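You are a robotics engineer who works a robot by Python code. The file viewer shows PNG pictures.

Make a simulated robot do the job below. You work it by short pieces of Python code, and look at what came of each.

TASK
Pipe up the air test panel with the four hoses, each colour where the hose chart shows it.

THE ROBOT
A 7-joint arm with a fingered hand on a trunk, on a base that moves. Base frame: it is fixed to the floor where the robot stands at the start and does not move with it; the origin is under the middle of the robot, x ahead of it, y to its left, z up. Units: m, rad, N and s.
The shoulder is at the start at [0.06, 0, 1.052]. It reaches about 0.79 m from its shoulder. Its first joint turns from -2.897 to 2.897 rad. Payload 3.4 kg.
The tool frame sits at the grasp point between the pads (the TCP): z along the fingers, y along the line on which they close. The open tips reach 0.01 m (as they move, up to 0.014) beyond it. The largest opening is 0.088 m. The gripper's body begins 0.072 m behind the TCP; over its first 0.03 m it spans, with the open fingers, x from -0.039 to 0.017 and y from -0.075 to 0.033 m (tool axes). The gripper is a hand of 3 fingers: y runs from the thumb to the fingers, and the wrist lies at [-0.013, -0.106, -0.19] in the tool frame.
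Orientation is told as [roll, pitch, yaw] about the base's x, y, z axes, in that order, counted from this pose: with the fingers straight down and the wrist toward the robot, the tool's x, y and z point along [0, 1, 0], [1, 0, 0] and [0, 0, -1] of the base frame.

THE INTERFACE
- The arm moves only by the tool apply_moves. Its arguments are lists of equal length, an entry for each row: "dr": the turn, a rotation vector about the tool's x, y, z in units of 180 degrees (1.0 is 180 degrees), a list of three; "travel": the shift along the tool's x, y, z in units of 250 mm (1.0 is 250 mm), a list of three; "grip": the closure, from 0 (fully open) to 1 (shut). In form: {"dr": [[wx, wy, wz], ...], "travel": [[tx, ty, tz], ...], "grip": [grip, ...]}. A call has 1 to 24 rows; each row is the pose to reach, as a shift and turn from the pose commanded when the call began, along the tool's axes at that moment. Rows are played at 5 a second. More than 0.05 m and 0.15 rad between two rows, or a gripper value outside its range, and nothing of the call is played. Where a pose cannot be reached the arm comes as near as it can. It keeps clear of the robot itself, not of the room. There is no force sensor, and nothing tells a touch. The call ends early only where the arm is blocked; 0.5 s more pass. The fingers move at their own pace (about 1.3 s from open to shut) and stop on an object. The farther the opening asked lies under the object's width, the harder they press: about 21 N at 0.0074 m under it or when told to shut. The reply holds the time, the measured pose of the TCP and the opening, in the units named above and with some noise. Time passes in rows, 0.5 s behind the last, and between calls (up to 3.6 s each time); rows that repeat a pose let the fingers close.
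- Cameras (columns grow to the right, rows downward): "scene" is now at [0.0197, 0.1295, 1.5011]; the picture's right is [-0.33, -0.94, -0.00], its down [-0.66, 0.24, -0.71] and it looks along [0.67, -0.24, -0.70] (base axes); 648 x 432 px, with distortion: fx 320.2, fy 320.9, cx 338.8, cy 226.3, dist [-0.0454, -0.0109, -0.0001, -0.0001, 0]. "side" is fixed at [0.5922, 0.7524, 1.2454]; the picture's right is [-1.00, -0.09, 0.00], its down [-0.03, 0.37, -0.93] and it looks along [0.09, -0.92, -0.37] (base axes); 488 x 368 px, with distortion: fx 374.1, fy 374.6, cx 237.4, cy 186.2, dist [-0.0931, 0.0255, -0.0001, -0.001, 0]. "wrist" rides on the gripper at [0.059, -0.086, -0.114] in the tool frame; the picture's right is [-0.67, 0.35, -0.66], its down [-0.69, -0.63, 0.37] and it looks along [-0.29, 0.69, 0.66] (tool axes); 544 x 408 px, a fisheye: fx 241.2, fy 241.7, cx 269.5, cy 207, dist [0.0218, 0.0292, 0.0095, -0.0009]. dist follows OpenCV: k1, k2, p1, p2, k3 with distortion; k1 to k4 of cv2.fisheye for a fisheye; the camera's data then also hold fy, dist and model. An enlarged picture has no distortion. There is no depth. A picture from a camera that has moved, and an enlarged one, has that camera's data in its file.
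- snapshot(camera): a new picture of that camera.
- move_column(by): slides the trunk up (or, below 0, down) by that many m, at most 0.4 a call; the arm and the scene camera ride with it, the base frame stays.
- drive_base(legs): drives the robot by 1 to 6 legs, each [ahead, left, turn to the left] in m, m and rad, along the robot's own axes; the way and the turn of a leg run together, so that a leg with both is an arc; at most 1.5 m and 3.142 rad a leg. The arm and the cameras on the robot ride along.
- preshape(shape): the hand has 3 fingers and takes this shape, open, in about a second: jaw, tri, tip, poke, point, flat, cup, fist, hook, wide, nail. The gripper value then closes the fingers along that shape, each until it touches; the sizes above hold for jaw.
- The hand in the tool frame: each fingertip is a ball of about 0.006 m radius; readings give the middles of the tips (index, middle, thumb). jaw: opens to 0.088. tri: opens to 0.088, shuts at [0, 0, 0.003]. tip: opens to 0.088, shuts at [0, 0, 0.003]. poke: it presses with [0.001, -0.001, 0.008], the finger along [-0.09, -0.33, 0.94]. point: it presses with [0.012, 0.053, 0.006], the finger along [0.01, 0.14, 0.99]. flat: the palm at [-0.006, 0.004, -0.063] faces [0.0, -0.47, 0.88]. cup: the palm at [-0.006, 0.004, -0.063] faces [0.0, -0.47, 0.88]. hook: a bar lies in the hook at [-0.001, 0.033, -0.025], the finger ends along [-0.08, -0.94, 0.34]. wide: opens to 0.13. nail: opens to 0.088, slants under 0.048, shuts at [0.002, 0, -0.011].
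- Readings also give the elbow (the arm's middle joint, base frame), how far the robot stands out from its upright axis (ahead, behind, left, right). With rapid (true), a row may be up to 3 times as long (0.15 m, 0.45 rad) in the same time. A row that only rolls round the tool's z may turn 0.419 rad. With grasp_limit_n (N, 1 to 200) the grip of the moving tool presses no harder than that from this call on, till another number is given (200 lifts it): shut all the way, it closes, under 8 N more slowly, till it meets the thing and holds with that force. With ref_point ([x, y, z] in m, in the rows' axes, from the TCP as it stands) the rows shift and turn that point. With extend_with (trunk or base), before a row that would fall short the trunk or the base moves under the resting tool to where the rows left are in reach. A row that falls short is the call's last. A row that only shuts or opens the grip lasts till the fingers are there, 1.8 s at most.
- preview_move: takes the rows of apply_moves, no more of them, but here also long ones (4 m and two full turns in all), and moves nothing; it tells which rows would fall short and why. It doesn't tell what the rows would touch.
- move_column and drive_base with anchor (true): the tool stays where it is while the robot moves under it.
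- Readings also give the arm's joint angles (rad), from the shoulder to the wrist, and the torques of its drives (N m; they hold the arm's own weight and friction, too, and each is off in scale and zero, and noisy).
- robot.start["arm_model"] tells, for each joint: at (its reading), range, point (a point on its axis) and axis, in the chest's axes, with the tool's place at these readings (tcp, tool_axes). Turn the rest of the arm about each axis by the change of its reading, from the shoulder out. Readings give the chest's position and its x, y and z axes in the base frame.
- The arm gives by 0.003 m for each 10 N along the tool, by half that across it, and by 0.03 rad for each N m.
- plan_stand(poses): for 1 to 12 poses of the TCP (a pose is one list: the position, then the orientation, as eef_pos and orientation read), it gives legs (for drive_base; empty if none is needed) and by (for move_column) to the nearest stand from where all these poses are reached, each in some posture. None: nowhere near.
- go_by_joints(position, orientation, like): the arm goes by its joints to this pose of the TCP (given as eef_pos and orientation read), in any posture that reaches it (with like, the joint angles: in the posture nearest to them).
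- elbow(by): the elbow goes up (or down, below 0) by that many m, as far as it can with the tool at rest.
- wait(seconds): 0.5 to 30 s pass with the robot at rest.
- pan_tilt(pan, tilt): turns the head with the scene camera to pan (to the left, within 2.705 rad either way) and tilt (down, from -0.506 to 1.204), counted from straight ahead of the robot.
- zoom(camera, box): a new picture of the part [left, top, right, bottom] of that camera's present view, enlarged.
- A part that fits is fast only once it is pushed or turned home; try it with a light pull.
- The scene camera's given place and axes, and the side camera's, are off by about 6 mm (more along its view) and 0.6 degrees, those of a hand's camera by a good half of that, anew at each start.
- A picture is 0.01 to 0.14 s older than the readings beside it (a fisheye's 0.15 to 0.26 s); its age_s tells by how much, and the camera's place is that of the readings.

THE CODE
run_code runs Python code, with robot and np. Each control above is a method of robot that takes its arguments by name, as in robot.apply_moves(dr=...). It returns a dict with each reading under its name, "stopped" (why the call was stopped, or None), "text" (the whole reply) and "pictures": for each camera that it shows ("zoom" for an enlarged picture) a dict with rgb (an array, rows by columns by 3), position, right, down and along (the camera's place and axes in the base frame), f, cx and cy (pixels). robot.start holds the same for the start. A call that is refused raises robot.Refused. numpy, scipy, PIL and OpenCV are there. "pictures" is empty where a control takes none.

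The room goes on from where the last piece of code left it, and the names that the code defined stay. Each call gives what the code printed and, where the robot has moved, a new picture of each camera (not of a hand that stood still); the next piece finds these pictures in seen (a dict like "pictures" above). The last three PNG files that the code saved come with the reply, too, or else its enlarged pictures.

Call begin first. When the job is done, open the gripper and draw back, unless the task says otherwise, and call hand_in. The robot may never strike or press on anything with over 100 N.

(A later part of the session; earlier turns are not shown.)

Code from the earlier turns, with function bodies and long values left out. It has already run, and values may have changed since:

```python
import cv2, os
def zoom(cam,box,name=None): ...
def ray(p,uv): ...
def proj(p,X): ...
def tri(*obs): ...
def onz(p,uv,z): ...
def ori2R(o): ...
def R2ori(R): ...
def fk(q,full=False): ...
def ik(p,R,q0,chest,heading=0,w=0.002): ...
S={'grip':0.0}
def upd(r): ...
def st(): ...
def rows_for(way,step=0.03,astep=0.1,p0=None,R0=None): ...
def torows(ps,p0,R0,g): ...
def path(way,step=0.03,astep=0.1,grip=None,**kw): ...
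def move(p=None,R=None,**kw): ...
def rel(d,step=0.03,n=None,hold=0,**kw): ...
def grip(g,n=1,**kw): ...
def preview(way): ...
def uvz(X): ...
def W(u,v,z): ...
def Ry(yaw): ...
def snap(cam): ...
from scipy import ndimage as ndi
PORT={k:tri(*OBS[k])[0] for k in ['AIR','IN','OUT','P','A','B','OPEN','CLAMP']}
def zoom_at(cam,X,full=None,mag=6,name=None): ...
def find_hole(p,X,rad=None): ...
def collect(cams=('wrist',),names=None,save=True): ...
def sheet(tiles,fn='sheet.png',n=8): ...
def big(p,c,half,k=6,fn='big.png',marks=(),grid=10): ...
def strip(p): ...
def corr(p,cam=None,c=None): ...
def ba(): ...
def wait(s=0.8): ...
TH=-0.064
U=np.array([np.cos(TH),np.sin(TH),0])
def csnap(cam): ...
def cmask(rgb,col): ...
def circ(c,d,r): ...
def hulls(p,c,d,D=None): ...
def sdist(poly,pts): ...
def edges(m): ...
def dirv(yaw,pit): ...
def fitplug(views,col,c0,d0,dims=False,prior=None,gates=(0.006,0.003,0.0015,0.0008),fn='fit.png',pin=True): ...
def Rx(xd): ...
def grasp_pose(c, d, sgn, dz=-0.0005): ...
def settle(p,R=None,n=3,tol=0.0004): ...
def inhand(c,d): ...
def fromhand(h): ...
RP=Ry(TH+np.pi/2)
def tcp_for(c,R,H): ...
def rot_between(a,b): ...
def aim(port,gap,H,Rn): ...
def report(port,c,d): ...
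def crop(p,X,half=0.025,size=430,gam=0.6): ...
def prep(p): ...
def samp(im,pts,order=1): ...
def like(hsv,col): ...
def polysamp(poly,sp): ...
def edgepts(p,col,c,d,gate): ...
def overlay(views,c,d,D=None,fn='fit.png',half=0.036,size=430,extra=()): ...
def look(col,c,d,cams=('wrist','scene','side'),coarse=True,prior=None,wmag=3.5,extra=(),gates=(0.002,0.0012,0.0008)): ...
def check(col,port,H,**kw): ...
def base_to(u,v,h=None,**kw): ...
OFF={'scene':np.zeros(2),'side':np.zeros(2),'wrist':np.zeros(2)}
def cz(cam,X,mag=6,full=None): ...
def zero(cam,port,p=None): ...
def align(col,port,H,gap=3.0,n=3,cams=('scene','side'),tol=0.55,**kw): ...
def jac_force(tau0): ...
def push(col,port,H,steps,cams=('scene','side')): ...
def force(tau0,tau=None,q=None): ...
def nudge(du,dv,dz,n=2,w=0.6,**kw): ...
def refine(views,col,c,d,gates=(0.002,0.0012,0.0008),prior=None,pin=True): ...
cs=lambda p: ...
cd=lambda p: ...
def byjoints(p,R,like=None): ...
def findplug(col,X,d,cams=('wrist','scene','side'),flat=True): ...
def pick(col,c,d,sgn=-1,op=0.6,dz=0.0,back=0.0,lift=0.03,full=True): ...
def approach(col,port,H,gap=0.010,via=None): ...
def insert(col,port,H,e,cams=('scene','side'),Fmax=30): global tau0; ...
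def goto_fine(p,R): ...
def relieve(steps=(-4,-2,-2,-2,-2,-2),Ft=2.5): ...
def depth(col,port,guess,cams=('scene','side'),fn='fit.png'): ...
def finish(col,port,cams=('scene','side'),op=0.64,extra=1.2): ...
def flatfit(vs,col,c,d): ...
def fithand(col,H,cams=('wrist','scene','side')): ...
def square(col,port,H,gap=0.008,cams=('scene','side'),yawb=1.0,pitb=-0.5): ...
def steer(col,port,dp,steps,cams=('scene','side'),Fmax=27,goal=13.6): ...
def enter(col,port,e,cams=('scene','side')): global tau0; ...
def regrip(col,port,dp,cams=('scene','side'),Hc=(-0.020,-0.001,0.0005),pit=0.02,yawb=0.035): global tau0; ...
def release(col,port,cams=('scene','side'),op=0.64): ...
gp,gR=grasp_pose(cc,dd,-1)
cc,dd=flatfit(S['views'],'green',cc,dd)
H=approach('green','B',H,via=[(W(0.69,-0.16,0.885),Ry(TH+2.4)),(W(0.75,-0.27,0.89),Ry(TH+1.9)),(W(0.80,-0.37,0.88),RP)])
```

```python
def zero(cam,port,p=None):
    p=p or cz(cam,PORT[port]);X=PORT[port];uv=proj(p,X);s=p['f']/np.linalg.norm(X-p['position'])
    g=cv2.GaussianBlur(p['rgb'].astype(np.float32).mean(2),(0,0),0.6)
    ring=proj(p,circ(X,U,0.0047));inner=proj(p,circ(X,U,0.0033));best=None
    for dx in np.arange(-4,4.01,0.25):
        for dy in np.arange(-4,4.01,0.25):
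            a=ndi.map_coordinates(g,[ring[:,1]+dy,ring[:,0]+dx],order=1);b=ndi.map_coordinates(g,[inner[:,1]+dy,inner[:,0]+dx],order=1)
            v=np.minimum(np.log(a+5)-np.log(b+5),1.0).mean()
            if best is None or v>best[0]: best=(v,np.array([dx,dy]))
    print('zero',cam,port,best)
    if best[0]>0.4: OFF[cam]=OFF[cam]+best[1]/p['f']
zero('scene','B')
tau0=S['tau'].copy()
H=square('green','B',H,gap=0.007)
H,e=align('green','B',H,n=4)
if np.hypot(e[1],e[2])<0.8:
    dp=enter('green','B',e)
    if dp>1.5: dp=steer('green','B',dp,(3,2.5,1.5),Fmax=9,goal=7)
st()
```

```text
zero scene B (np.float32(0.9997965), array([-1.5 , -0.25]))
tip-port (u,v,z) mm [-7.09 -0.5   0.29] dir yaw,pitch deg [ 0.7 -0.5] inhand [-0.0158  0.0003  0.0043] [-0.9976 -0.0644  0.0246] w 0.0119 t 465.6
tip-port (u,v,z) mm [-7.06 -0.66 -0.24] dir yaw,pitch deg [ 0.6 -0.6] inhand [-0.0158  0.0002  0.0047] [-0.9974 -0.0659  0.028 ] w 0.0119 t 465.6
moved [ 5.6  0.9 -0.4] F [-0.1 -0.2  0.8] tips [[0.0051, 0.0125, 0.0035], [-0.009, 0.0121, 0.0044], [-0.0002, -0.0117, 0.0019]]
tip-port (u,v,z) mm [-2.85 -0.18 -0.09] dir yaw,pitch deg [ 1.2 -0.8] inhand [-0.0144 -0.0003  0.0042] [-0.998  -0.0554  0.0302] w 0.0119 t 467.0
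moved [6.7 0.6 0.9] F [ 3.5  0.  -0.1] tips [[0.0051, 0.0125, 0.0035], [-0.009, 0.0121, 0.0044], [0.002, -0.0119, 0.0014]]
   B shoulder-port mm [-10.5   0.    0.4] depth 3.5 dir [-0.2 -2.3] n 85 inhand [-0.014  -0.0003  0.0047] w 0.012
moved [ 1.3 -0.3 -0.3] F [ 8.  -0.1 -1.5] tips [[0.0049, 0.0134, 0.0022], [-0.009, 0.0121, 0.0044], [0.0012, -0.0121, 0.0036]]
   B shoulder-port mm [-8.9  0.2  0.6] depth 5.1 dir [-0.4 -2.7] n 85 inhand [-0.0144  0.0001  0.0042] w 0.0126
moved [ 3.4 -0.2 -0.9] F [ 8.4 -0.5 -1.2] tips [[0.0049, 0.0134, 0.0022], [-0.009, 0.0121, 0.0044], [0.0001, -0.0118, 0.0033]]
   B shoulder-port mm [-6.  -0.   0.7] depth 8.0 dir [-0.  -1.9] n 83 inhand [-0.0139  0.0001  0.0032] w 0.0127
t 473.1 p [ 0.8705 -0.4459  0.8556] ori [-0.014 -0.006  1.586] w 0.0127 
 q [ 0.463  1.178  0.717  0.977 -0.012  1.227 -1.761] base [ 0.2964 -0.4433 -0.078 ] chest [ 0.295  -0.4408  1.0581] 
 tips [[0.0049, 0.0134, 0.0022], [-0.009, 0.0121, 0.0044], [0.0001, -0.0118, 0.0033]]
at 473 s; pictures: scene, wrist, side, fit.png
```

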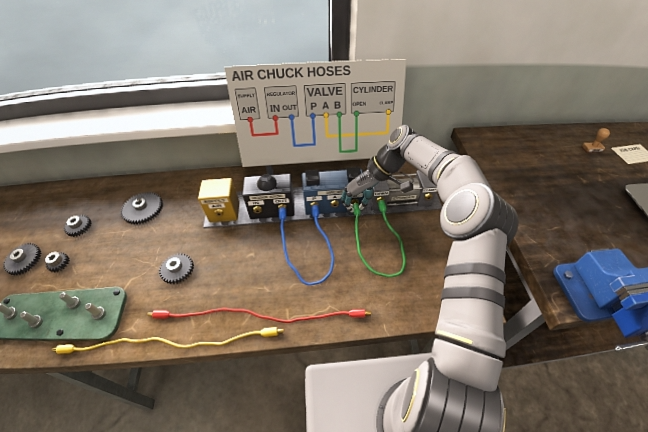

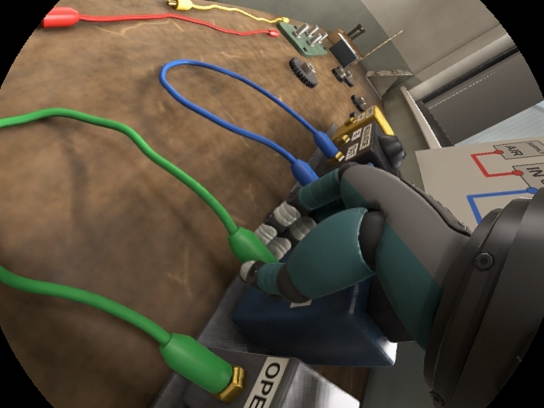

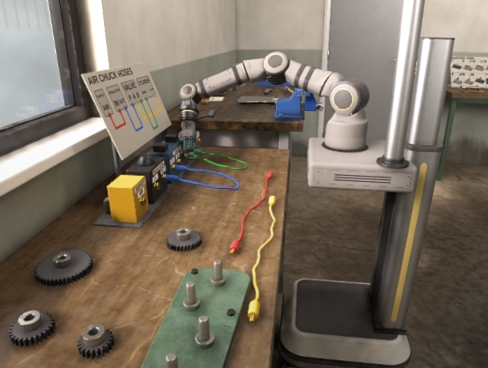

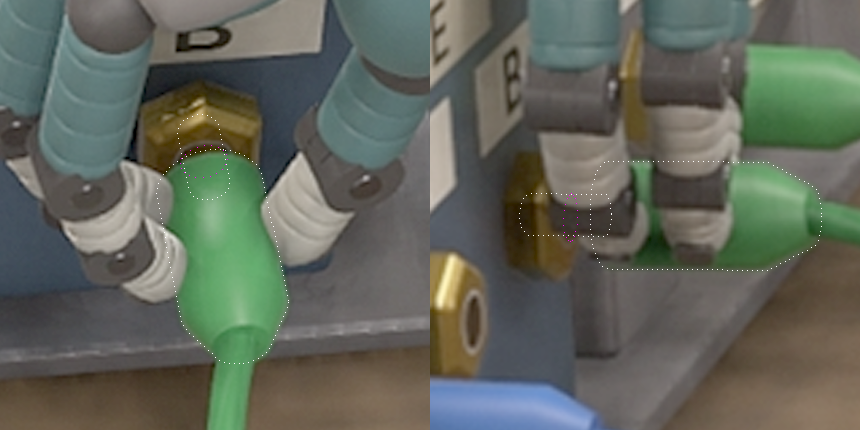

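```python
dp=regrip('green','B',dp,Hc=(-0.019,-0.001,0.0005))
dp=steer('green','B',dp,(3,2,2,1.5,1.5,1.5,1.5,1.5));st()
```

```text
moved [-2.1  0.3 -0.6] F [ 1.2  0.5 -0.9] tips [[0.0046, 0.0118, 0.0034], [-0.01, 0.0128, 0.0049], [-0.0007, -0.0133, 0.0028]]
   B shoulder-port mm [-6.  -0.2 -0.1] depth 8.0 dir [0.5 0.3] n 105 inhand [-0.0194 -0.0014  0.0023] w 0.0297
[-0.1 -0.1 -0.7] [[0.0057, 0.0111, 0.0034], [-0.0095, 0.0113, 0.0036], [0.0009, -0.0116, 0.0012]]
   B shoulder-port mm [-6.   0.1 -0.2] depth 8.0 dir [-1.5  0.2] n 75 inhand [-0.0193 -0.0012  0.0025] w 0.0109
moved [ 2.5 -0.3 -0.8] F [ 7.1 -1.  -1.5] tips [[0.0057, 0.0111, 0.0034], [-0.0083, 0.0115, 0.0034], [0.0009, -0.0116, 0.0012]]
   B shoulder-port mm [-5.8  0.2 -0. ] depth 8.2 dir [-1.6 -0.2] n 68 inhand [-0.017  -0.0007  0.0016] w 0.0111
moved [-0.7 -0.1  0.1] F [11.2 -1.4 -1.9] tips [[0.0055, 0.0129, 0.0021], [-0.0083, 0.0115, 0.0034], [0.0009, -0.0116, 0.0012]]
   B shoulder-port mm [-5.4 -0.  -0. ] depth 8.6 dir [-0.9  0. ] n 79 inhand [-0.0181 -0.0009  0.0016] w 0.011
moved [ 0.8 -1.6  0.4] F [13.8 -1.6 -1.6] tips [[0.0055, 0.0129, 0.0021], [-0.007, 0.011, 0.0033], [0.0023, -0.0124, 0.0018]]
   B shoulder-port mm [-5.  -0.1  0. ] depth 9.0 dir [ 0.1 -0.7] n 75 inhand [-0.0178  0.0006  0.002 ] w 0.0114
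moved [ 0.7  2.  -0.5] F [18.5 -3.6 -2.4] tips [[0.0049, 0.0121, 0.0033], [-0.0103, 0.0105, 0.004], [0.0023, -0.0124, 0.0018]]
   B shoulder-port mm [-4.   0.2 -0.1] depth 10.0 dir [-2.1  0.5] n 78 inhand [-0.018  -0.0012  0.0016] w 0.011
moved [ 1.5 -0.5 -0.1] F [22.  -3.2 -2.2] tips [[0.0049, 0.0121, 0.0033], [-0.0103, 0.0105, 0.004], [0.0006, -0.0121, 0.0011]]
   B shoulder-port mm [-3.7  0.1  0. ] depth 10.3 dir [-1.8 -0.7] n 73 inhand [-0.0168 -0.0008  0.0013] w 0.0111
moved [ 1.9 -2.9  0.4] F [18.  -2.5 -2.7] tips [[0.0054, 0.0105, 0.003], [-0.0072, 0.0109, 0.0033], [-0.0001, -0.0121, 0.0024]]
   B shoulder-port mm [-0.9 -0.4  0. ] depth 13.1 dir [ 1.9 -0.7] n 76 inhand [-0.0178  0.0017  0.0017] w 0.011
moved [2.9 1.9 1.3] F [16.6 -1.6 -2.6] tips [[0.0054, 0.0105, 0.003], [-0.0072, 0.0109, 0.0033], [0.0012, -0.0119, 0.0023]]
   B shoulder-port mm [ 0.  -0.3 -0. ] depth 14.0 dir [ 0.9 -0.9] n 71 inhand [-0.0158 -0.      0.0032] w 0.0117
t 494.2 p [ 0.8747 -0.4458  0.8554] ori [ 0.025 -0.004  1.545] w 0.0117 
 q [ 0.428  1.213  0.698  0.899 -0.009  1.265 -1.709] base [ 0.2964 -0.4433 -0.078 ] chest [ 0.296  -0.4407  1.0587] 
 tips [[0.0054, 0.0105, 0.003], [-0.0072, 0.0109, 0.0033], [0.0012, -0.0119, 0.0023]]
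at 494 s; pictures: scene, wrist, side, fit.png
```

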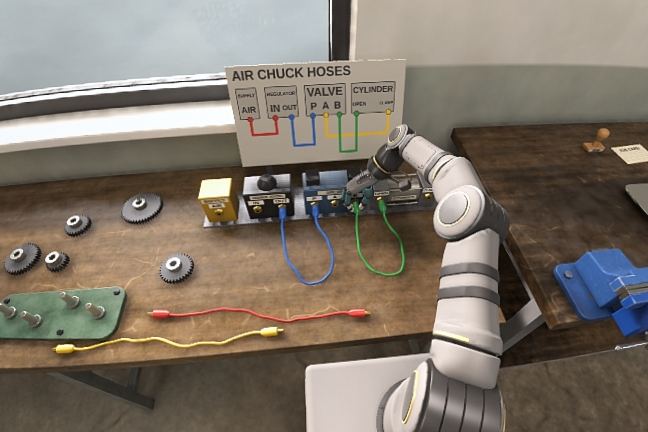

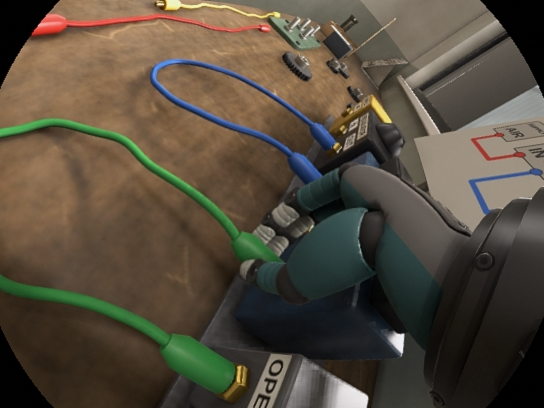

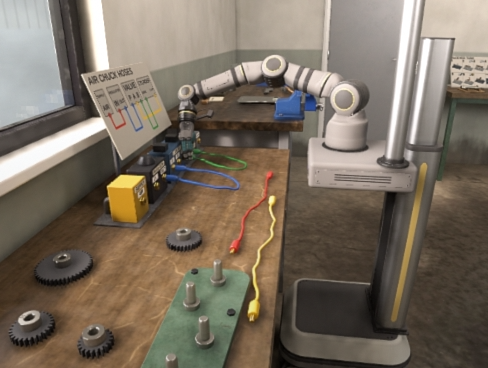

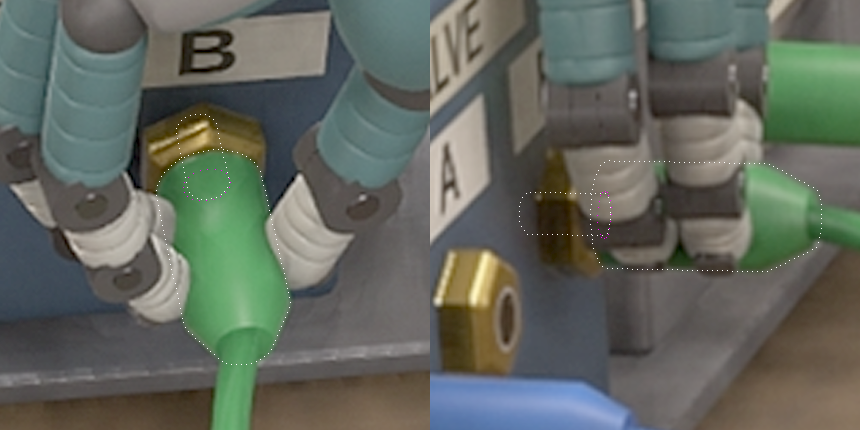

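```python
def tug(col,port,cams=('scene','side')):
    relieve((-3,-2,-1.5,-1.5,-1.5,-1.5),Ft=3.0);n=0
    while force(tau0)[0][0]>-3.5 and n<3: nudge(-1.3,0,0);n+=1
    dp=depth(col,port,14,cams);nudge(2.5,0,0);return dp
nudge(1,0,0);dp=depth('green','B',14)
if tug('green','B')>13.0:
    release('green','B')
    move(W(0.80,-0.39,0.98),Ry(TH+0.7))
    base_to(0.10,-0.30);OFF['scene']=np.zeros(2)
    move(W(0.64,-0.40,0.89),Ry(TH));wait();st()
```

```text
moved [-0.1  0.8 -1.3] F [19.  -1.6 -2.6] tips [[0.0054, 0.0105, 0.003], [-0.0072, 0.0109, 0.0033], [0.0016, -0.0129, 0.0019]]
   B shoulder-port mm [ 0.2 -0.3  0. ] depth 14.2 dir [-0.  -0.3] n 78 inhand [-0.016  -0.0008  0.0018] w 0.0119
moved [-2.5  0.5 -0.6] F [14.1 -3.8 -1.6] tips [[0.0049, 0.0111, 0.0034], [-0.0111, 0.0114, 0.0028], [-0.0004, -0.0122, 0.0014]]
moved [ 1.5 -2.1  0.5] F [ 2.9 -4.5 -0.9] tips [[0.0059, 0.0113, 0.003], [-0.0046, 0.0114, 0.0016], [0.001, -0.0126, 0.0021]]
moved [-0.5 -0.  -0.4] F [-0.1 -4.5  1.2] tips [[0.005, 0.0112, 0.0019], [-0.0049, 0.0118, 0.0018], [0.001, -0.0126, 0.0021]]
moved [-1.9  0.8  0.4] F [ 1.2 -4.5  0.9] tips [[0.0061, 0.0109, 0.0027], [-0.0124, 0.0098, 0.0018], [0.0006, -0.0131, 0.0017]]
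moved [-0.7  0.1 -0.9] F [-3.3 -3.9  0.2] tips [[0.0061, 0.0109, 0.0027], [-0.0112, 0.0113, 0.0028], [-0.0006, -0.0121, 0.0016]]
   B shoulder-port mm [ 0.  -0.3 -0.1] depth 14.0 dir [ 1.5 -0.4] n 73 inhand [-0.0199 -0.0002  0.0009] w 0.011
moved [ 0.5 -0.1 -0.1] F [ 2.9 -4.5 -0.8] tips [[0.0061, 0.0109, 0.0027], [-0.0112, 0.0113, 0.0028], [-0.0006, -0.0121, 0.0016]]
   B shoulder-port mm [ 0.1 -0.2  0.2] depth 14.1 dir [1.7 0.3] n 141 inhand [-0.0643 -0.0002  0.0792] w 0.0325
base now [ 0.101  -0.3005  1.058 ] -0.08158832205127818
t 516.6 p [ 0.6128 -0.4402  0.8899] ori [-0.005 -0.001 -0.063] w 0.0325 
 q [ 0.539  0.476  0.311  1.904  0.309  0.168 -0.618] base [ 0.0863 -0.3084 -0.083 ] chest [ 0.0818 -0.3064  1.058 ] 
 tips [[0.0048, 0.0213, 0.003], [-0.0087, 0.0219, 0.0027], [0.0, -0.0226, 0.0026]]
at 517 s; pictures: scene, wrist, side, fit.png, done.png
```

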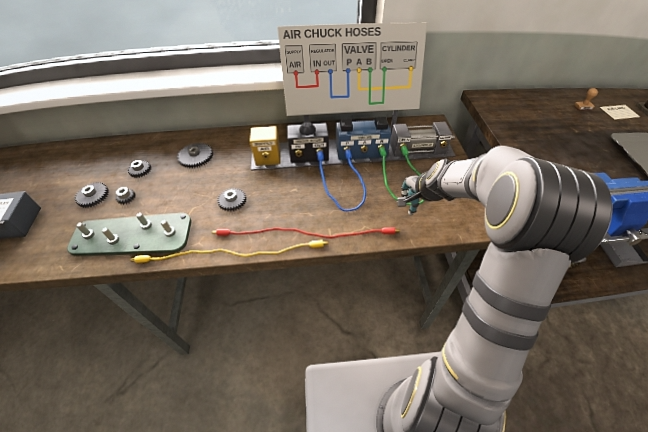

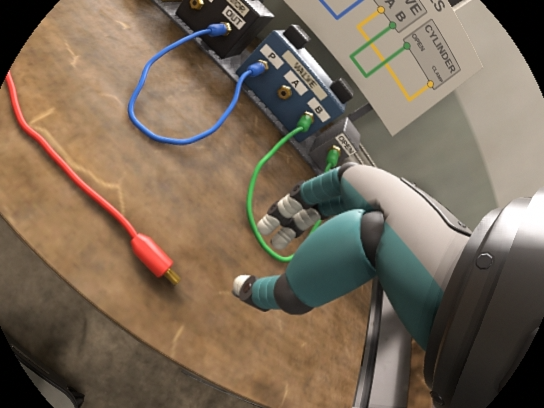

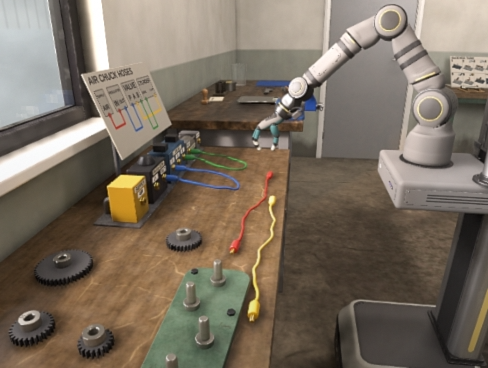

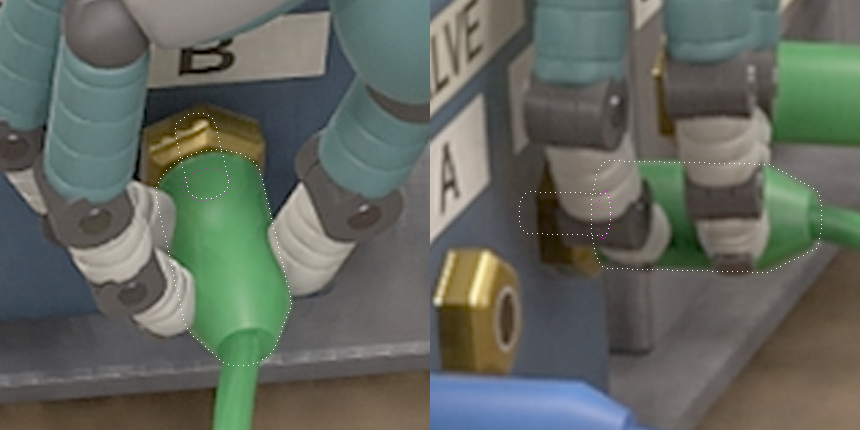

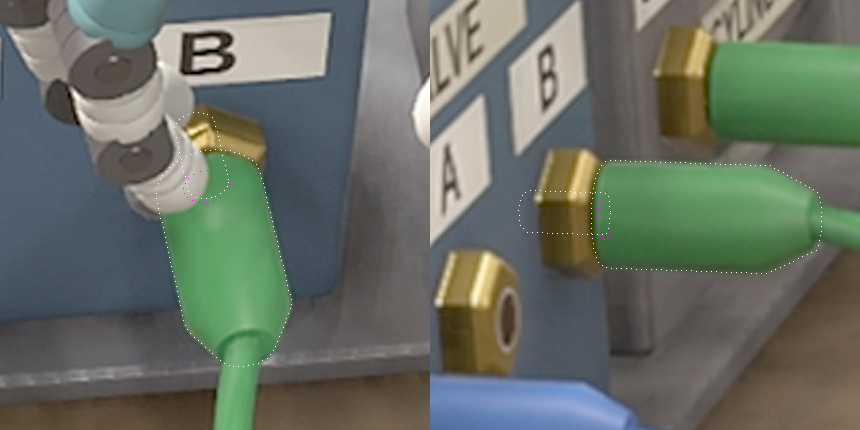

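```python
scf=corr(seen['scene'],'scene');wrf=corr(seen['wrist'],'wrist')
X=tri((scf,(389,230)),(wrf,(152,254)))[0];print(uvz(X))
cc,dd=findplug('red',X,W(-0.15,-1,0),cams=('wrist','scene'));cc,dd=flatfit(S['views'][:1],'red',cc,dd);overlay(S['views'],cc,dd,fn='pre.png')
H=pick('red',cc,dd,op=0.62,dz=-0.0008,back=-0.0005,full=False);st()
H=fithand('red',H,cams=('wrist','scene'))
```

```text
[ 0.6243 -0.3541  0.8134]
plug [ 0.6221 -0.3712  0.8112] [-0.0991 -0.9951  0.0058]
plug [ 0.6223 -0.3713  0.8107] [-0.0963 -0.9953 -0.0004]
at [ 1.7 -1.3 -0.8]
w 0.0124 [[0.0056, 0.011, 0.0032], [-0.0105, 0.0118, 0.0041], [-0.0003, -0.0143, 0.0022]]
w 0.0124 [[0.0056, 0.011, 0.0032], [-0.0094, 0.0114, 0.0044], [-0.0003, -0.0143, 0.0022]]
t 526.5 p [ 0.5997 -0.3942  0.8416] ori [-0.005  0.004 -0.164] w 0.0124 
 q [ 0.234  0.51   0.113  2.03   0.38  -0.04  -0.459] base [ 0.0863 -0.3083 -0.083 ] chest [ 0.0806 -0.3078  1.0574] 
 tips [[0.0056, 0.011, 0.0032], [-0.0094, 0.0114, 0.0044], [-0.0003, -0.0143, 0.0022]]
inhand [-0.0155  0.0005  0.0043] [-0.9922  0.0906  0.0856] [np.int64(100), np.int64(97), np.int64(90)]
at 526 s; pictures: scene, wrist, side, pre.png, fit.png
```

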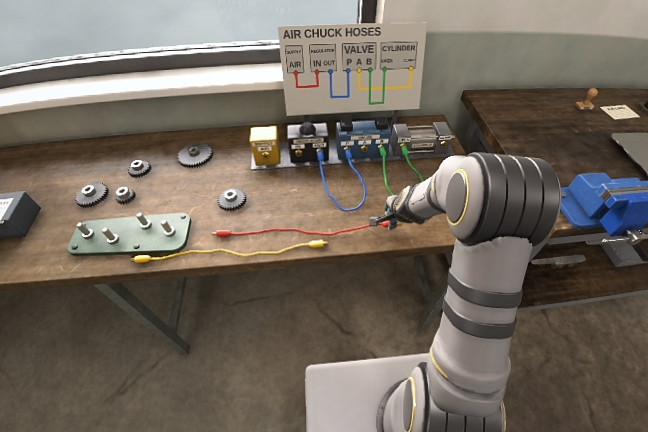

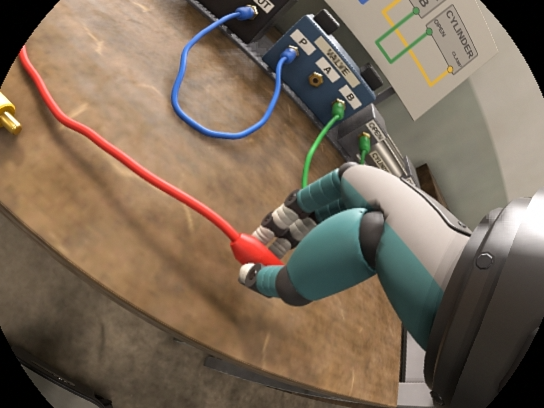

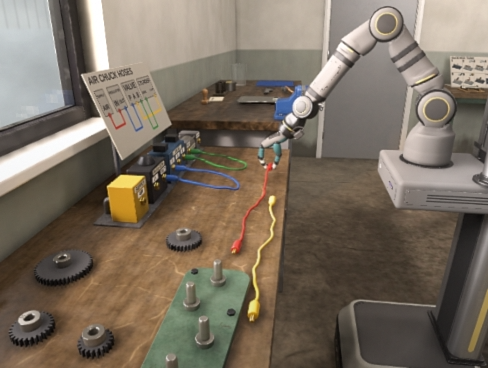

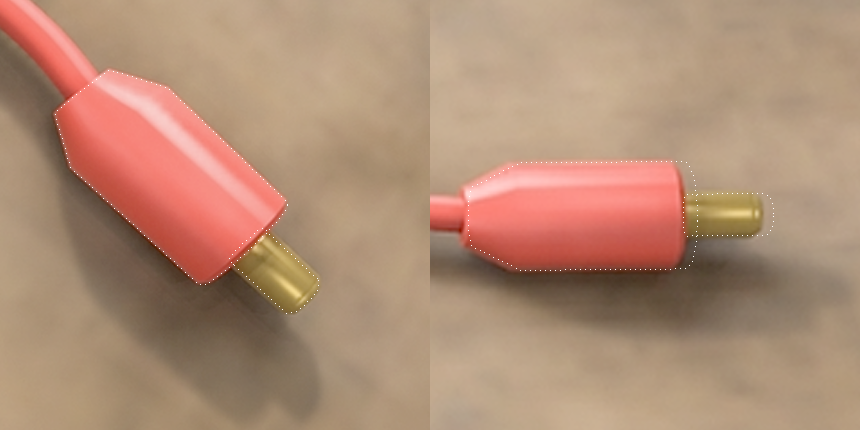

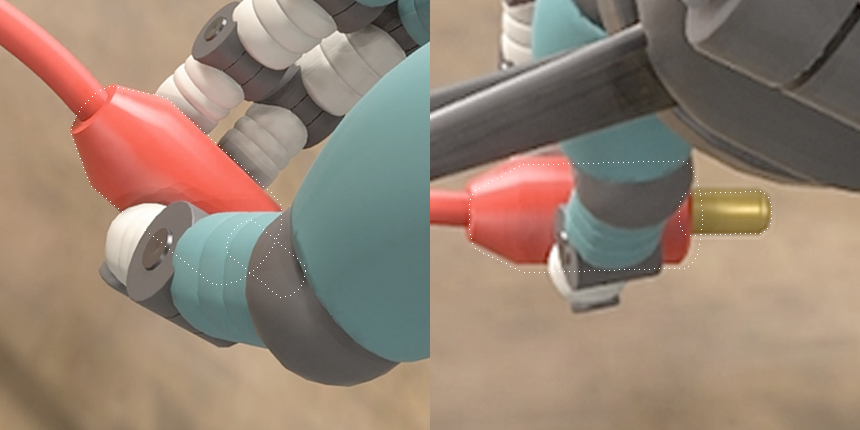

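```python
H=(np.array([-0.016,-0.001,0.003]),np.array([-1.,0,0]))
path([(W(0.66,-0.345,0.895),Ry(TH-0.05)),(W(0.76,-0.33,0.915),Ry(TH+0.35))],step=0.02,astep=0.08);st()
base_to(0.23,-0.25,anchor=True);st()
move(W(0.82,-0.28,0.925),Ry(TH+0.8),step=0.02,astep=0.08);wait();st()
```

```text
t 529.1 p [ 0.7373 -0.377   0.9174] ori [-0.004 -0.007  0.29 ] w 0.0128 
 q [ 0.258  0.829  0.206  1.203  0.304  0.567 -0.747] base [ 0.0862 -0.3083 -0.083 ] chest [ 0.0809 -0.3078  1.0574] 
 tips [[0.0056, 0.011, 0.0032], [-0.009, 0.0107, 0.0033], [-0.0003, -0.0143, 0.0022]]
base now [ 0.2302 -0.2471  1.0582] -0.08158832205127818
t 533.3 p [ 0.7368 -0.3763  0.9163] ori [-0.001 -0.001  0.289] w 0.0123 
 q [ 0.716  0.459  0.476  1.859  0.518  0.408 -1.14 ] base [ 0.2094 -0.2664 -0.082 ] chest [ 0.2139 -0.2613  1.0582] 
 tips [[0.0056, 0.011, 0.0032], [-0.009, 0.0107, 0.0033], [0.0001, -0.0146, 0.0019]]
t 535.8 p [ 0.801  -0.3313  0.9257] ori [0.    0.001 0.736] w 0.0114 
 q [ 0.559  0.742  0.492  1.396  0.335  0.756 -1.265] base [ 0.2094 -0.2664 -0.082 ] chest [ 0.2141 -0.2613  1.0582] 
 tips [[0.0056, 0.011, 0.0032], [-0.0093, 0.0111, 0.0036], [0.0002, -0.0147, 0.0023]]
at 536 s; pictures: scene, wrist, side
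```

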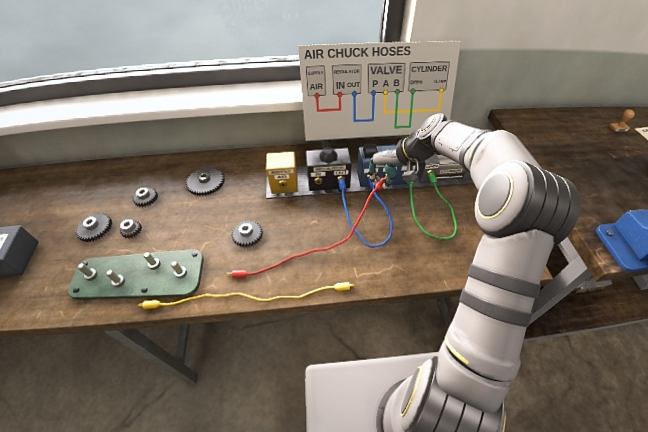

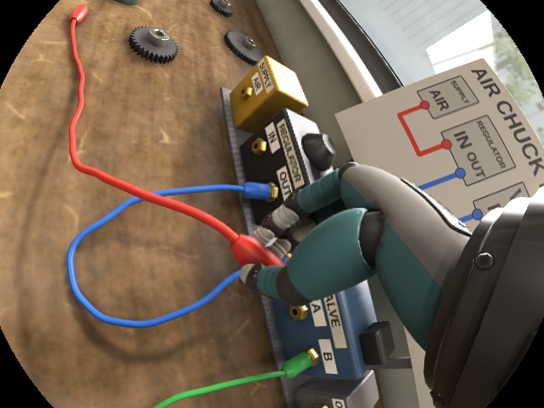

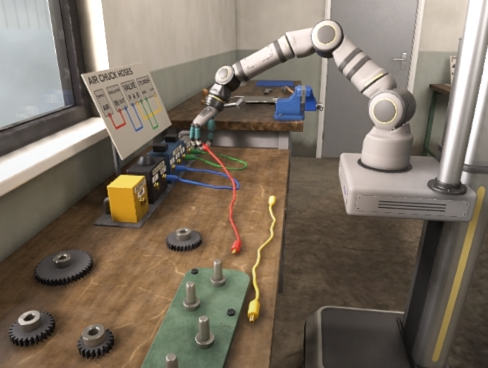

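```python
base_to(0.34,-0.18,anchor=True);st()
path([(W(0.845,-0.20,0.915),Ry(TH+1.2)),(W(0.85,-0.135,0.885),RP)],step=0.02,astep=0.08);wait()
H=fithand('red',H,cams=('scene','side'))
H=approach('red','IN',H,gap=0.012)
```

```text
base now [ 0.3405 -0.1821  1.0572] -0.08158832205127818
t 539.8 p [ 0.8006 -0.3311  0.9259] ori [0.    0.001 0.736] w 0.0126 
 q [ 0.969  0.483  0.613  1.834  0.508  0.756 -1.607] base [ 0.3285 -0.2019 -0.081 ] chest [ 0.3282 -0.2035  1.0572] 
 tips [[0.0056, 0.011, 0.0032], [-0.0085, 0.0112, 0.0032], [0.0002, -0.0147, 0.0023]]
inhand [-0.0186 -0.0008 -0.0012] [-0.9932  0.0029 -0.1163] [np.int64(108), np.int64(79), np.int64(110)]
t 547.6 p [ 0.864  -0.179   0.8528] ori [0.119 0.004 1.506] w 0.0127 
 q [ 0.419  1.035  0.586  1.201  0.148  1.155 -1.667] base [ 0.3285 -0.2019 -0.081 ] chest [ 0.3287 -0.2033  1.0572] 
 tips [[0.0055, 0.0111, 0.0032], [-0.0092, 0.0131, 0.0042], [0.0002, -0.0147, 0.0023]]
zero scene IN (np.float32(1.0), array([-1.75,  0.75]))
tip-port (u,v,z) mm [-12.39   0.69  -1.56] dir yaw,pitch deg [ 1.1 -3.3] inhand [-0.0171 -0.0013 -0.0007] [-0.9979  0.0201 -0.0609] w 0.0127 t 547.6
at 548 s; pictures: scene, wrist, side, fit.png
```

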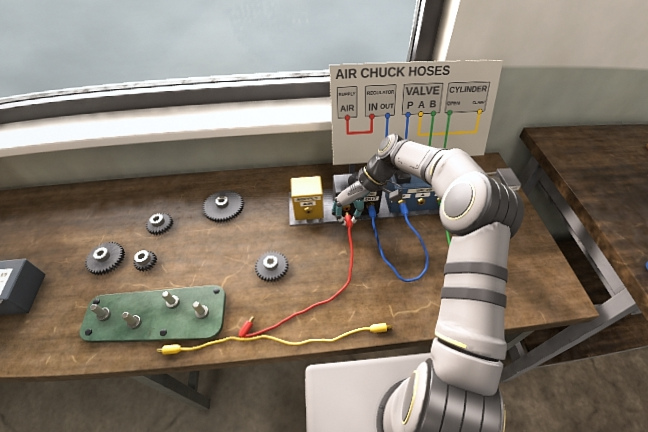

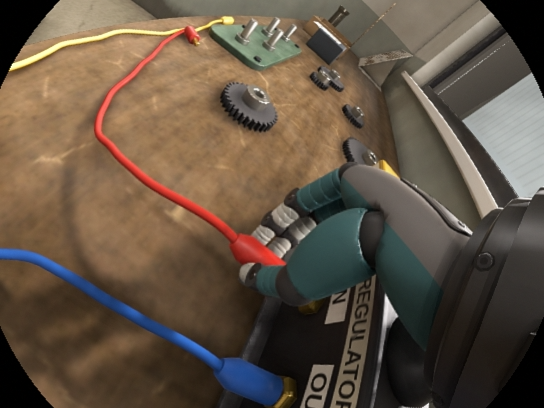

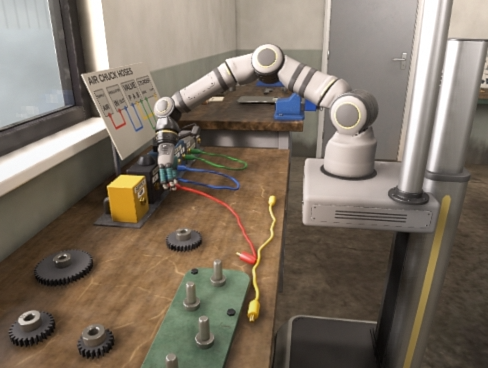

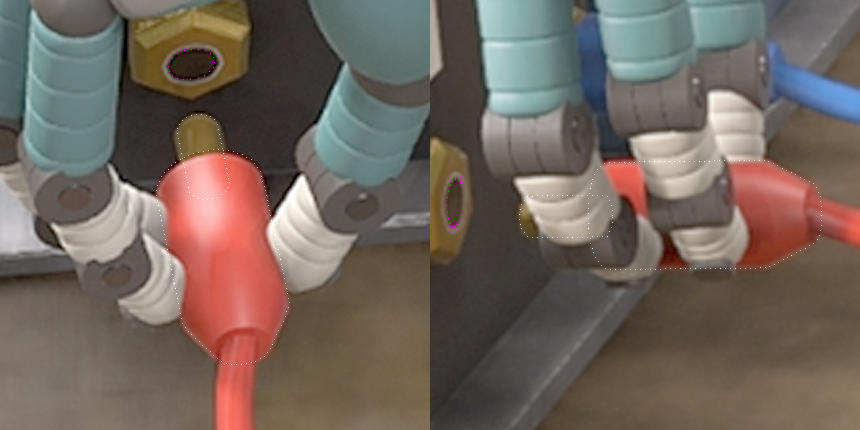

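```python
def go_in(col,port,H,cams=('scene','side')):
    global tau0
    tau0=S['tau'].copy()
    H=square(col,port,H,gap=0.007,cams=cams)
    du=uvz(fromhand(H)[1])
    if np.hypot(du[1],du[2])>0.05: H=square(col,port,H,gap=0.006,cams=cams)
    H,e=align(col,port,H,n=4,cams=cams);dp=None
    if np.hypot(e[1],e[2])<0.8:
        dp=enter(col,port,e,cams)
        if dp>1.5: dp=steer(col,port,dp,(3,2.5,1.5),Fmax=9,goal=7,cams=cams)
    st();return H,dp
H,dp=go_in('red','IN',H)
```

```text
tip-port (u,v,z) mm [-6.64 -0.4   0.76] dir yaw,pitch deg [0.8 0.6] inhand [-0.0182 -0.0014  0.0002] [-0.997   0.0175 -0.075 ] w 0.0126 t 549.3
tip-port (u,v,z) mm [-6.58 -1.08  1.55] dir yaw,pitch deg [-0.3  1.9] inhand [-0.0183 -0.0019 -0.0003] [-0.9954 -0.0024 -0.0963] w 0.0126 t 549.3
moved [ 3.3  0.9 -1.9] F [ 0.2  0.2 -0.6] tips [[0.0045, 0.0107, 0.0029], [-0.009, 0.0105, 0.0032], [0.0002, -0.0147, 0.0023]]
tip-port (u,v,z) mm [-4.32  0.11 -0.25] dir yaw,pitch deg [-0.8  2.1] inhand [-0.0172 -0.0015 -0.0003] [-0.9949 -0.0105 -0.1   ] w 0.0134 t 550.8
moved [7.1 0.2 0.3] F [ 3.6  0.5 -0.1] tips [[0.0045, 0.0107, 0.0029], [-0.0091, 0.013, 0.0022], [0.0002, -0.0147, 0.0023]]
   IN shoulder-port mm [-10.4   0.1  -0.3] depth 3.6 dir [-2.  2.] n 85 inhand [-0.018  -0.0018 -0.0005] w 0.0126
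moved [2.8 0.8 0.1] F [ 7.1  0.7 -0.6] tips [[0.0045, 0.0107, 0.0029], [-0.0095, 0.0111, 0.0028], [0.0009, -0.0136, 0.0012]]
   IN shoulder-port mm [-9.1  0.3 -0.4] depth 4.9 dir [-3.1  1.9] n 79 inhand [-0.0165 -0.0024 -0.0003] w 0.0125
moved [ 3.3 -2.  -0.5] F [ 7.5  0.8 -1. ] tips [[0.0045, 0.0107, 0.0029], [-0.0096, 0.0111, 0.0042], [0.0009, -0.0136, 0.0012]]
   IN shoulder-port mm [-6.4  0.1 -0.4] depth 7.6 dir [-2.5  1.4] n 80 inhand [-0.0159 -0.0006 -0.0008] w 0.0125
t 556.9 p [ 0.885  -0.1813  0.8521] ori [0.069 0.003 1.502] w 0.0125 
 q [ 0.391  1.082  0.585  1.11   0.14   1.15  -1.686] base [ 0.3285 -0.2019 -0.081 ] chest [ 0.328  -0.2033  1.0572] 
 tips [[0.0045, 0.0107, 0.0029], [-0.0096, 0.0111, 0.0042], [0.0009, -0.0136, 0.0012]]
at 557 s; pictures: scene, wrist, side, fit.png
```

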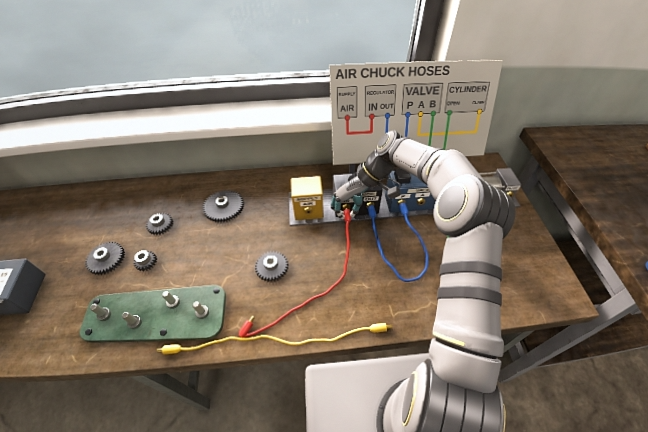

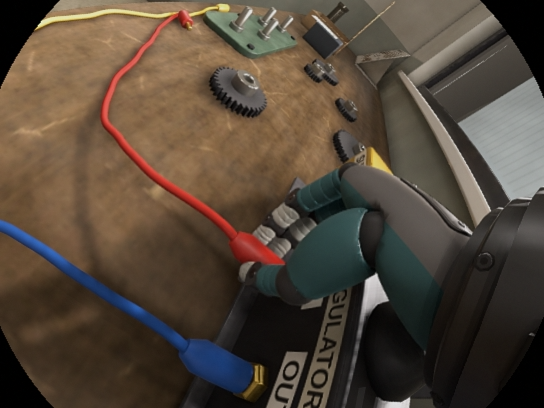

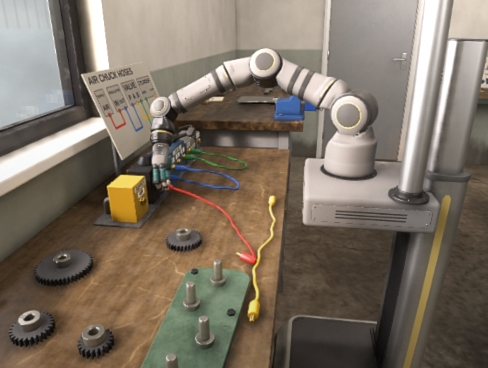

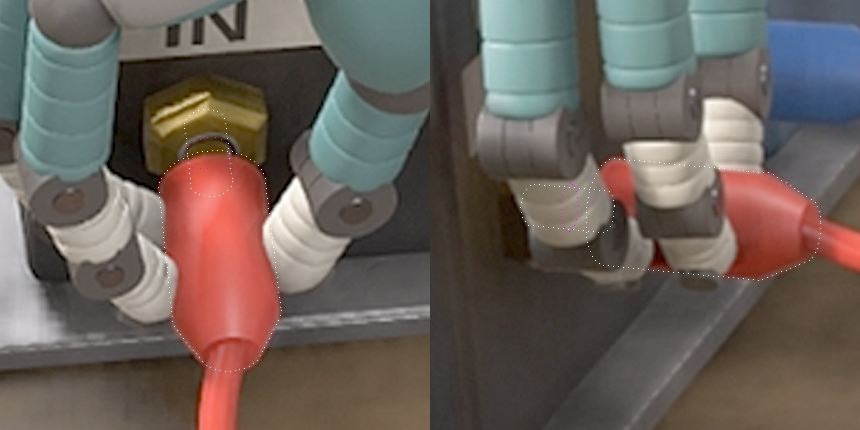

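```python
dp=regrip('red','IN',dp,Hc=(-0.019,-0.001,0.0005))
dp=steer('red','IN',dp,(3,2,2,1.5,1.5,1.5,1.5,1.5));st()
```

```text
moved [-2.8  0.7 -0.7] F [2.5 1.  0.7] tips [[0.0045, 0.0107, 0.0029], [-0.0096, 0.0111, 0.0042], [-0.001, -0.0133, 0.0015]]
moved [0.9 0.5 2.3] F [-1.2  1.1  1.3] tips [[0.0045, 0.0107, 0.0029], [-0.011, 0.0116, 0.003], [-0.001, -0.0133, 0.0015]]
   IN shoulder-port mm [-6.4  0.1 -0.4] depth 7.6 dir [-1.  2.] n 100 inhand [-0.0185 -0.0022 -0.0015] w 0.0302
[ 3.5 -0.6  0.3] [[0.0019, 0.0111, 0.0029], [-0.0105, 0.011, 0.002], [0.0, -0.013, 0.0022]]
   IN shoulder-port mm [-6.2  0.2 -0.3] depth 7.8 dir [-3.2  1.2] n 67 inhand [-0.0193 -0.0021 -0.0019] w 0.011
moved [ 1.1 -1.6  1.2] F [ 9.9 -1.5  0.2] tips [[0.0021, 0.0113, 0.0032], [-0.0098, 0.0108, 0.0032], [0.0, -0.013, 0.0022]]
   IN shoulder-port mm [-6.2 -0.  -0.4] depth 7.8 dir [-1.3  1.2] n 80 inhand [-0.0182 -0.0007 -0.0007] w 0.0109
moved [0.2 1.2 0.1] F [15.9 -2.  -0.7] tips [[0.0012, 0.0111, 0.0029], [-0.0098, 0.0108, 0.0032], [-0.0011, -0.013, 0.0027]]
   IN shoulder-port mm [-4.6 -0.2 -0.3] depth 9.4 dir [-1.3 -0.8] n 80 inhand [-0.0196 -0.0021 -0.0008] w 0.0108
moved [ 0.6 -0.5 -0.5] F [19.1 -1.  -1. ] tips [[0.0005, 0.0097, 0.0029], [-0.009, 0.0105, 0.0031], [-0.0011, -0.013, 0.0027]]
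   IN shoulder-port mm [-4.2 -0.3 -0.2] depth 9.8 dir [-0.6 -0.8] n 77 inhand [-0.0193 -0.0018 -0.0013] w 0.0115
moved [ 2.7 -0.5  1.2] F [16.  -1.  -0.2] tips [[0.0005, 0.0097, 0.0029], [-0.009, 0.0105, 0.0031], [-0.0017, -0.0124, 0.0025]]
   IN shoulder-port mm [-1.1 -0.5 -0.2] depth 12.9 dir [ 0.1 -1. ] n 77 inhand [-0.0197 -0.0015 -0.0001] w 0.0113
moved [ 3.  -0.  -0.6] F [16.7 -0.6 -0.6] tips [[0.0005, 0.0097, 0.0029], [-0.009, 0.0105, 0.0031], [-0.0017, -0.0124, 0.0025]]
   IN shoulder-port mm [ 0.2 -0.5 -0.2] depth 14.2 dir [ 0.1 -0.1] n 78 inhand [-0.018  -0.0014 -0.0007] w 0.0113
t 575.7 p [ 0.8894 -0.1821  0.8518] ori [ 0.028 -0.001  1.541] w 0.0113 
 q [ 0.398  1.093  0.597  1.098  0.129  1.148 -1.738] base [ 0.3285 -0.2019 -0.081 ] chest [ 0.3263 -0.2025  1.058 ] 
 tips [[0.0005, 0.0097, 0.0029], [-0.009, 0.0105, 0.0031], [-0.0017, -0.0124, 0.0025]]
at 576 s; pictures: scene, wrist, side, fit.png
```

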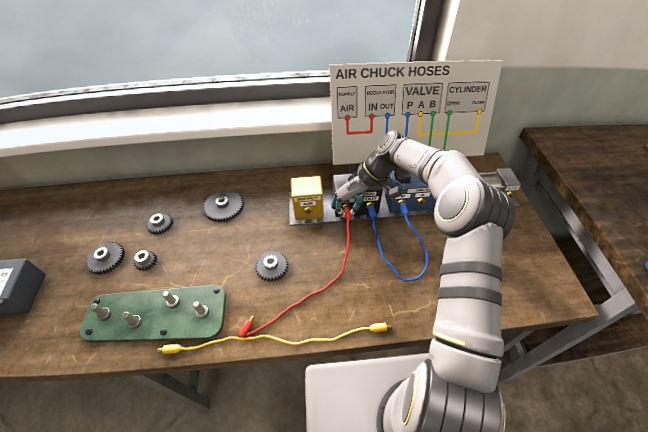

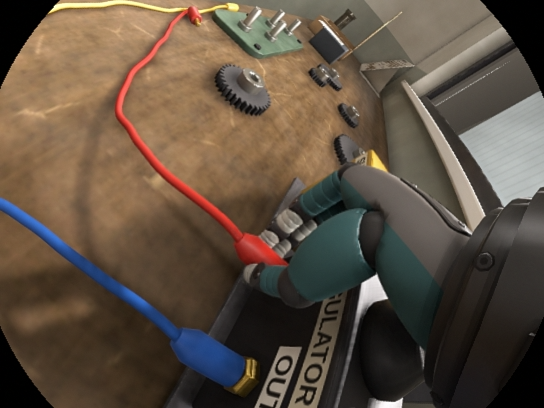

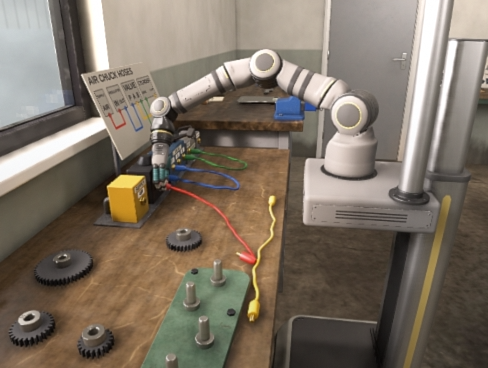

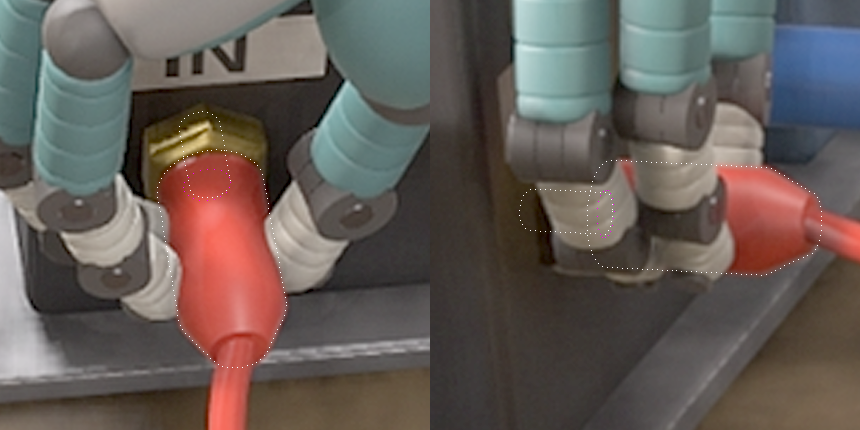

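```python
nudge(1,0,0);dp=depth('red','IN',14)
if tug('red','IN')>13.0:
    release('red','IN')
    move(W(0.80,-0.10,0.98),Ry(TH+1.2))
    base_to(0.16,0.0,h=TH);OFF['scene']=np.zeros(2)
    move(W(0.60,0.05,0.89),Ry(TH+1.1));wait();st()
```

```text
moved [ 0.4  0.1 -0.1] F [20.5 -0.3 -1.8] tips [[0.0005, 0.0097, 0.0029], [-0.009, 0.0105, 0.0031], [-0.0017, -0.0124, 0.0025]]
   IN shoulder-port mm [ 0.3 -0.5 -0.2] depth 14.3 dir [-0.1 -0.2] n 81 inhand [-0.0177 -0.0015 -0.0008] w 0.0113
moved [-0.7 -0.1  0.2] F [12.7 -2.2 -0.4] tips [[0.0005, 0.0097, 0.0029], [-0.009, 0.0105, 0.0031], [-0.0017, -0.0124, 0.0025]]
moved [-1.2  0.   0.1] F [ 7.7 -1.6  0.5] tips [[0.0005, 0.0097, 0.0029], [-0.0096, 0.0104, 0.0029], [-0.003, -0.0133, 0.0017]]
moved [-0.3 -0.   0. ] F [ 4.7 -1.3  0.6] tips [[0.0005, 0.0097, 0.0029], [-0.0096, 0.0104, 0.0029], [-0.003, -0.0133, 0.0017]]
moved [-0.5 -0.8  0.1] F [ 1.6 -2.6  1.6] tips [[0.0005, 0.0097, 0.0029], [-0.0096, 0.0104, 0.0029], [-0.0045, -0.013, 0.0025]]
moved [-1.2 -0.4  0. ] F [-2.  -2.1  1.3] tips [[0.0005, 0.0097, 0.0029], [-0.0113, 0.0114, 0.0022], [-0.0045, -0.013, 0.0025]]
moved [ 1.2 -2.2  0.7] F [-9.5 -2.4  0.7] tips [[0.004, 0.0097, 0.0026], [-0.0098, 0.0111, 0.0041], [-0.0033, -0.013, 0.0022]]
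   IN shoulder-port mm [-0.7 -0.7  0.1] depth 13.3 dir [ 2.2 -0.3] n 69 inhand [-0.0195  0.002   0.0001] w 0.0096
moved [ 0.2  1.7 -0.6] F [-2.9 -2.5  0.4] tips [[0.0041, 0.0114, 0.0033], [-0.0103, 0.0117, 0.003], [-0.0029, -0.0115, 0.0016]]
   IN shoulder-port mm [-0.2 -0.5  0.1] depth 13.8 dir [ 1.5 -0.4] n 139 inhand [-0.0666 -0.0014  0.0789] w 0.0315
base now [ 0.1607 -0.0012  1.0573] -0.08168798594254828
t 597.9 p [0.6003 0.012  0.8912] ori [0.003 0.    1.037] w 0.0313 
 q [ 0.815  0.435  0.766  2.101  0.593  0.581 -1.726] base [ 0.1586 -0.0104 -0.082 ] chest [ 0.1603 -0.0116  1.0573] 
 tips [[0.0046, 0.0217, 0.0041], [-0.01, 0.0218, 0.0044], [-0.0009, -0.0232, 0.0022]]
at 598 s; pictures: scene, wrist, side, fit.png, done.png
```

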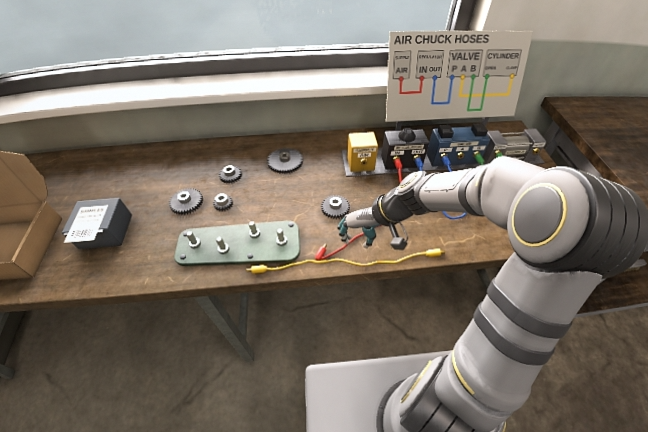

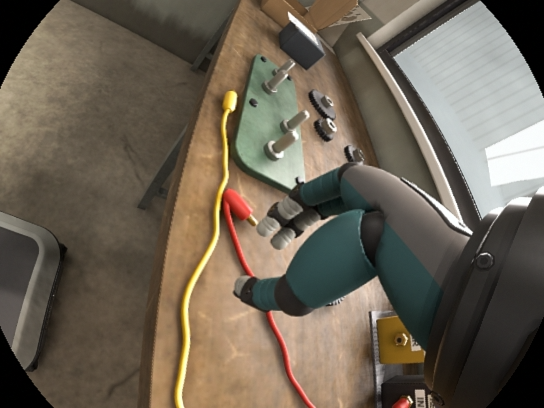

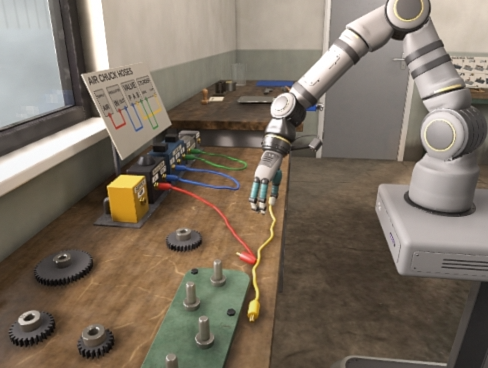

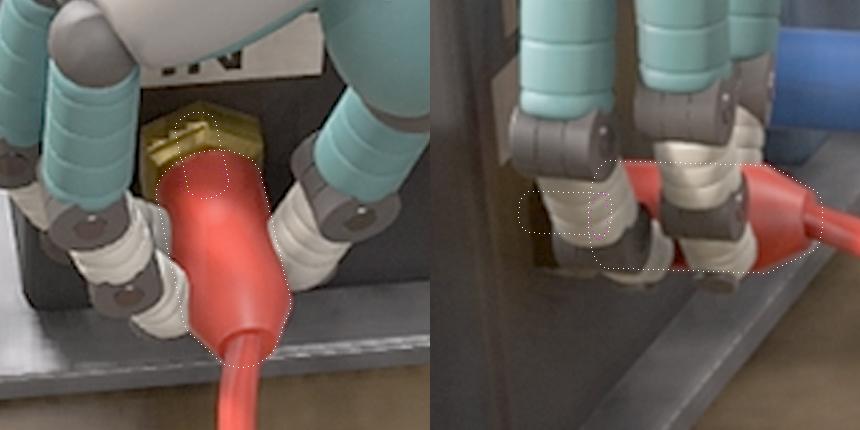

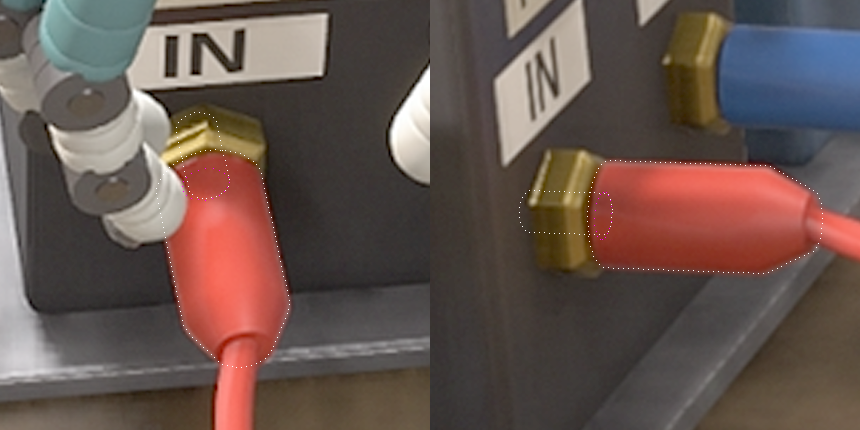

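```python
scf=corr(seen['scene'],'scene');wrf=corr(seen['wrist'],'wrist');sdf=corr(seen['side'],'side')
X=tri((scf,(322,253)),(wrf,(237,204)),(sdf,(247,258)))[0];print(uvz(X))
cc,dd=findplug('red',X,W(0.9,-0.42,0),cams=('wrist','scene'));cc,dd=flatfit(S['views'],'red',cc,dd)
vs=S['views']+[cz('side',X)];overlay(vs,cc,dd,half=0.055)
```

```text
[0.6327 0.1328 0.8107]
plug [0.6464 0.1264 0.8095] [ 0.8713 -0.4908 -0.0071]
plug [0.645  0.1258 0.8106] [ 0.8445 -0.5356  0.0029]
at 598 s; pictures: fit.png
```

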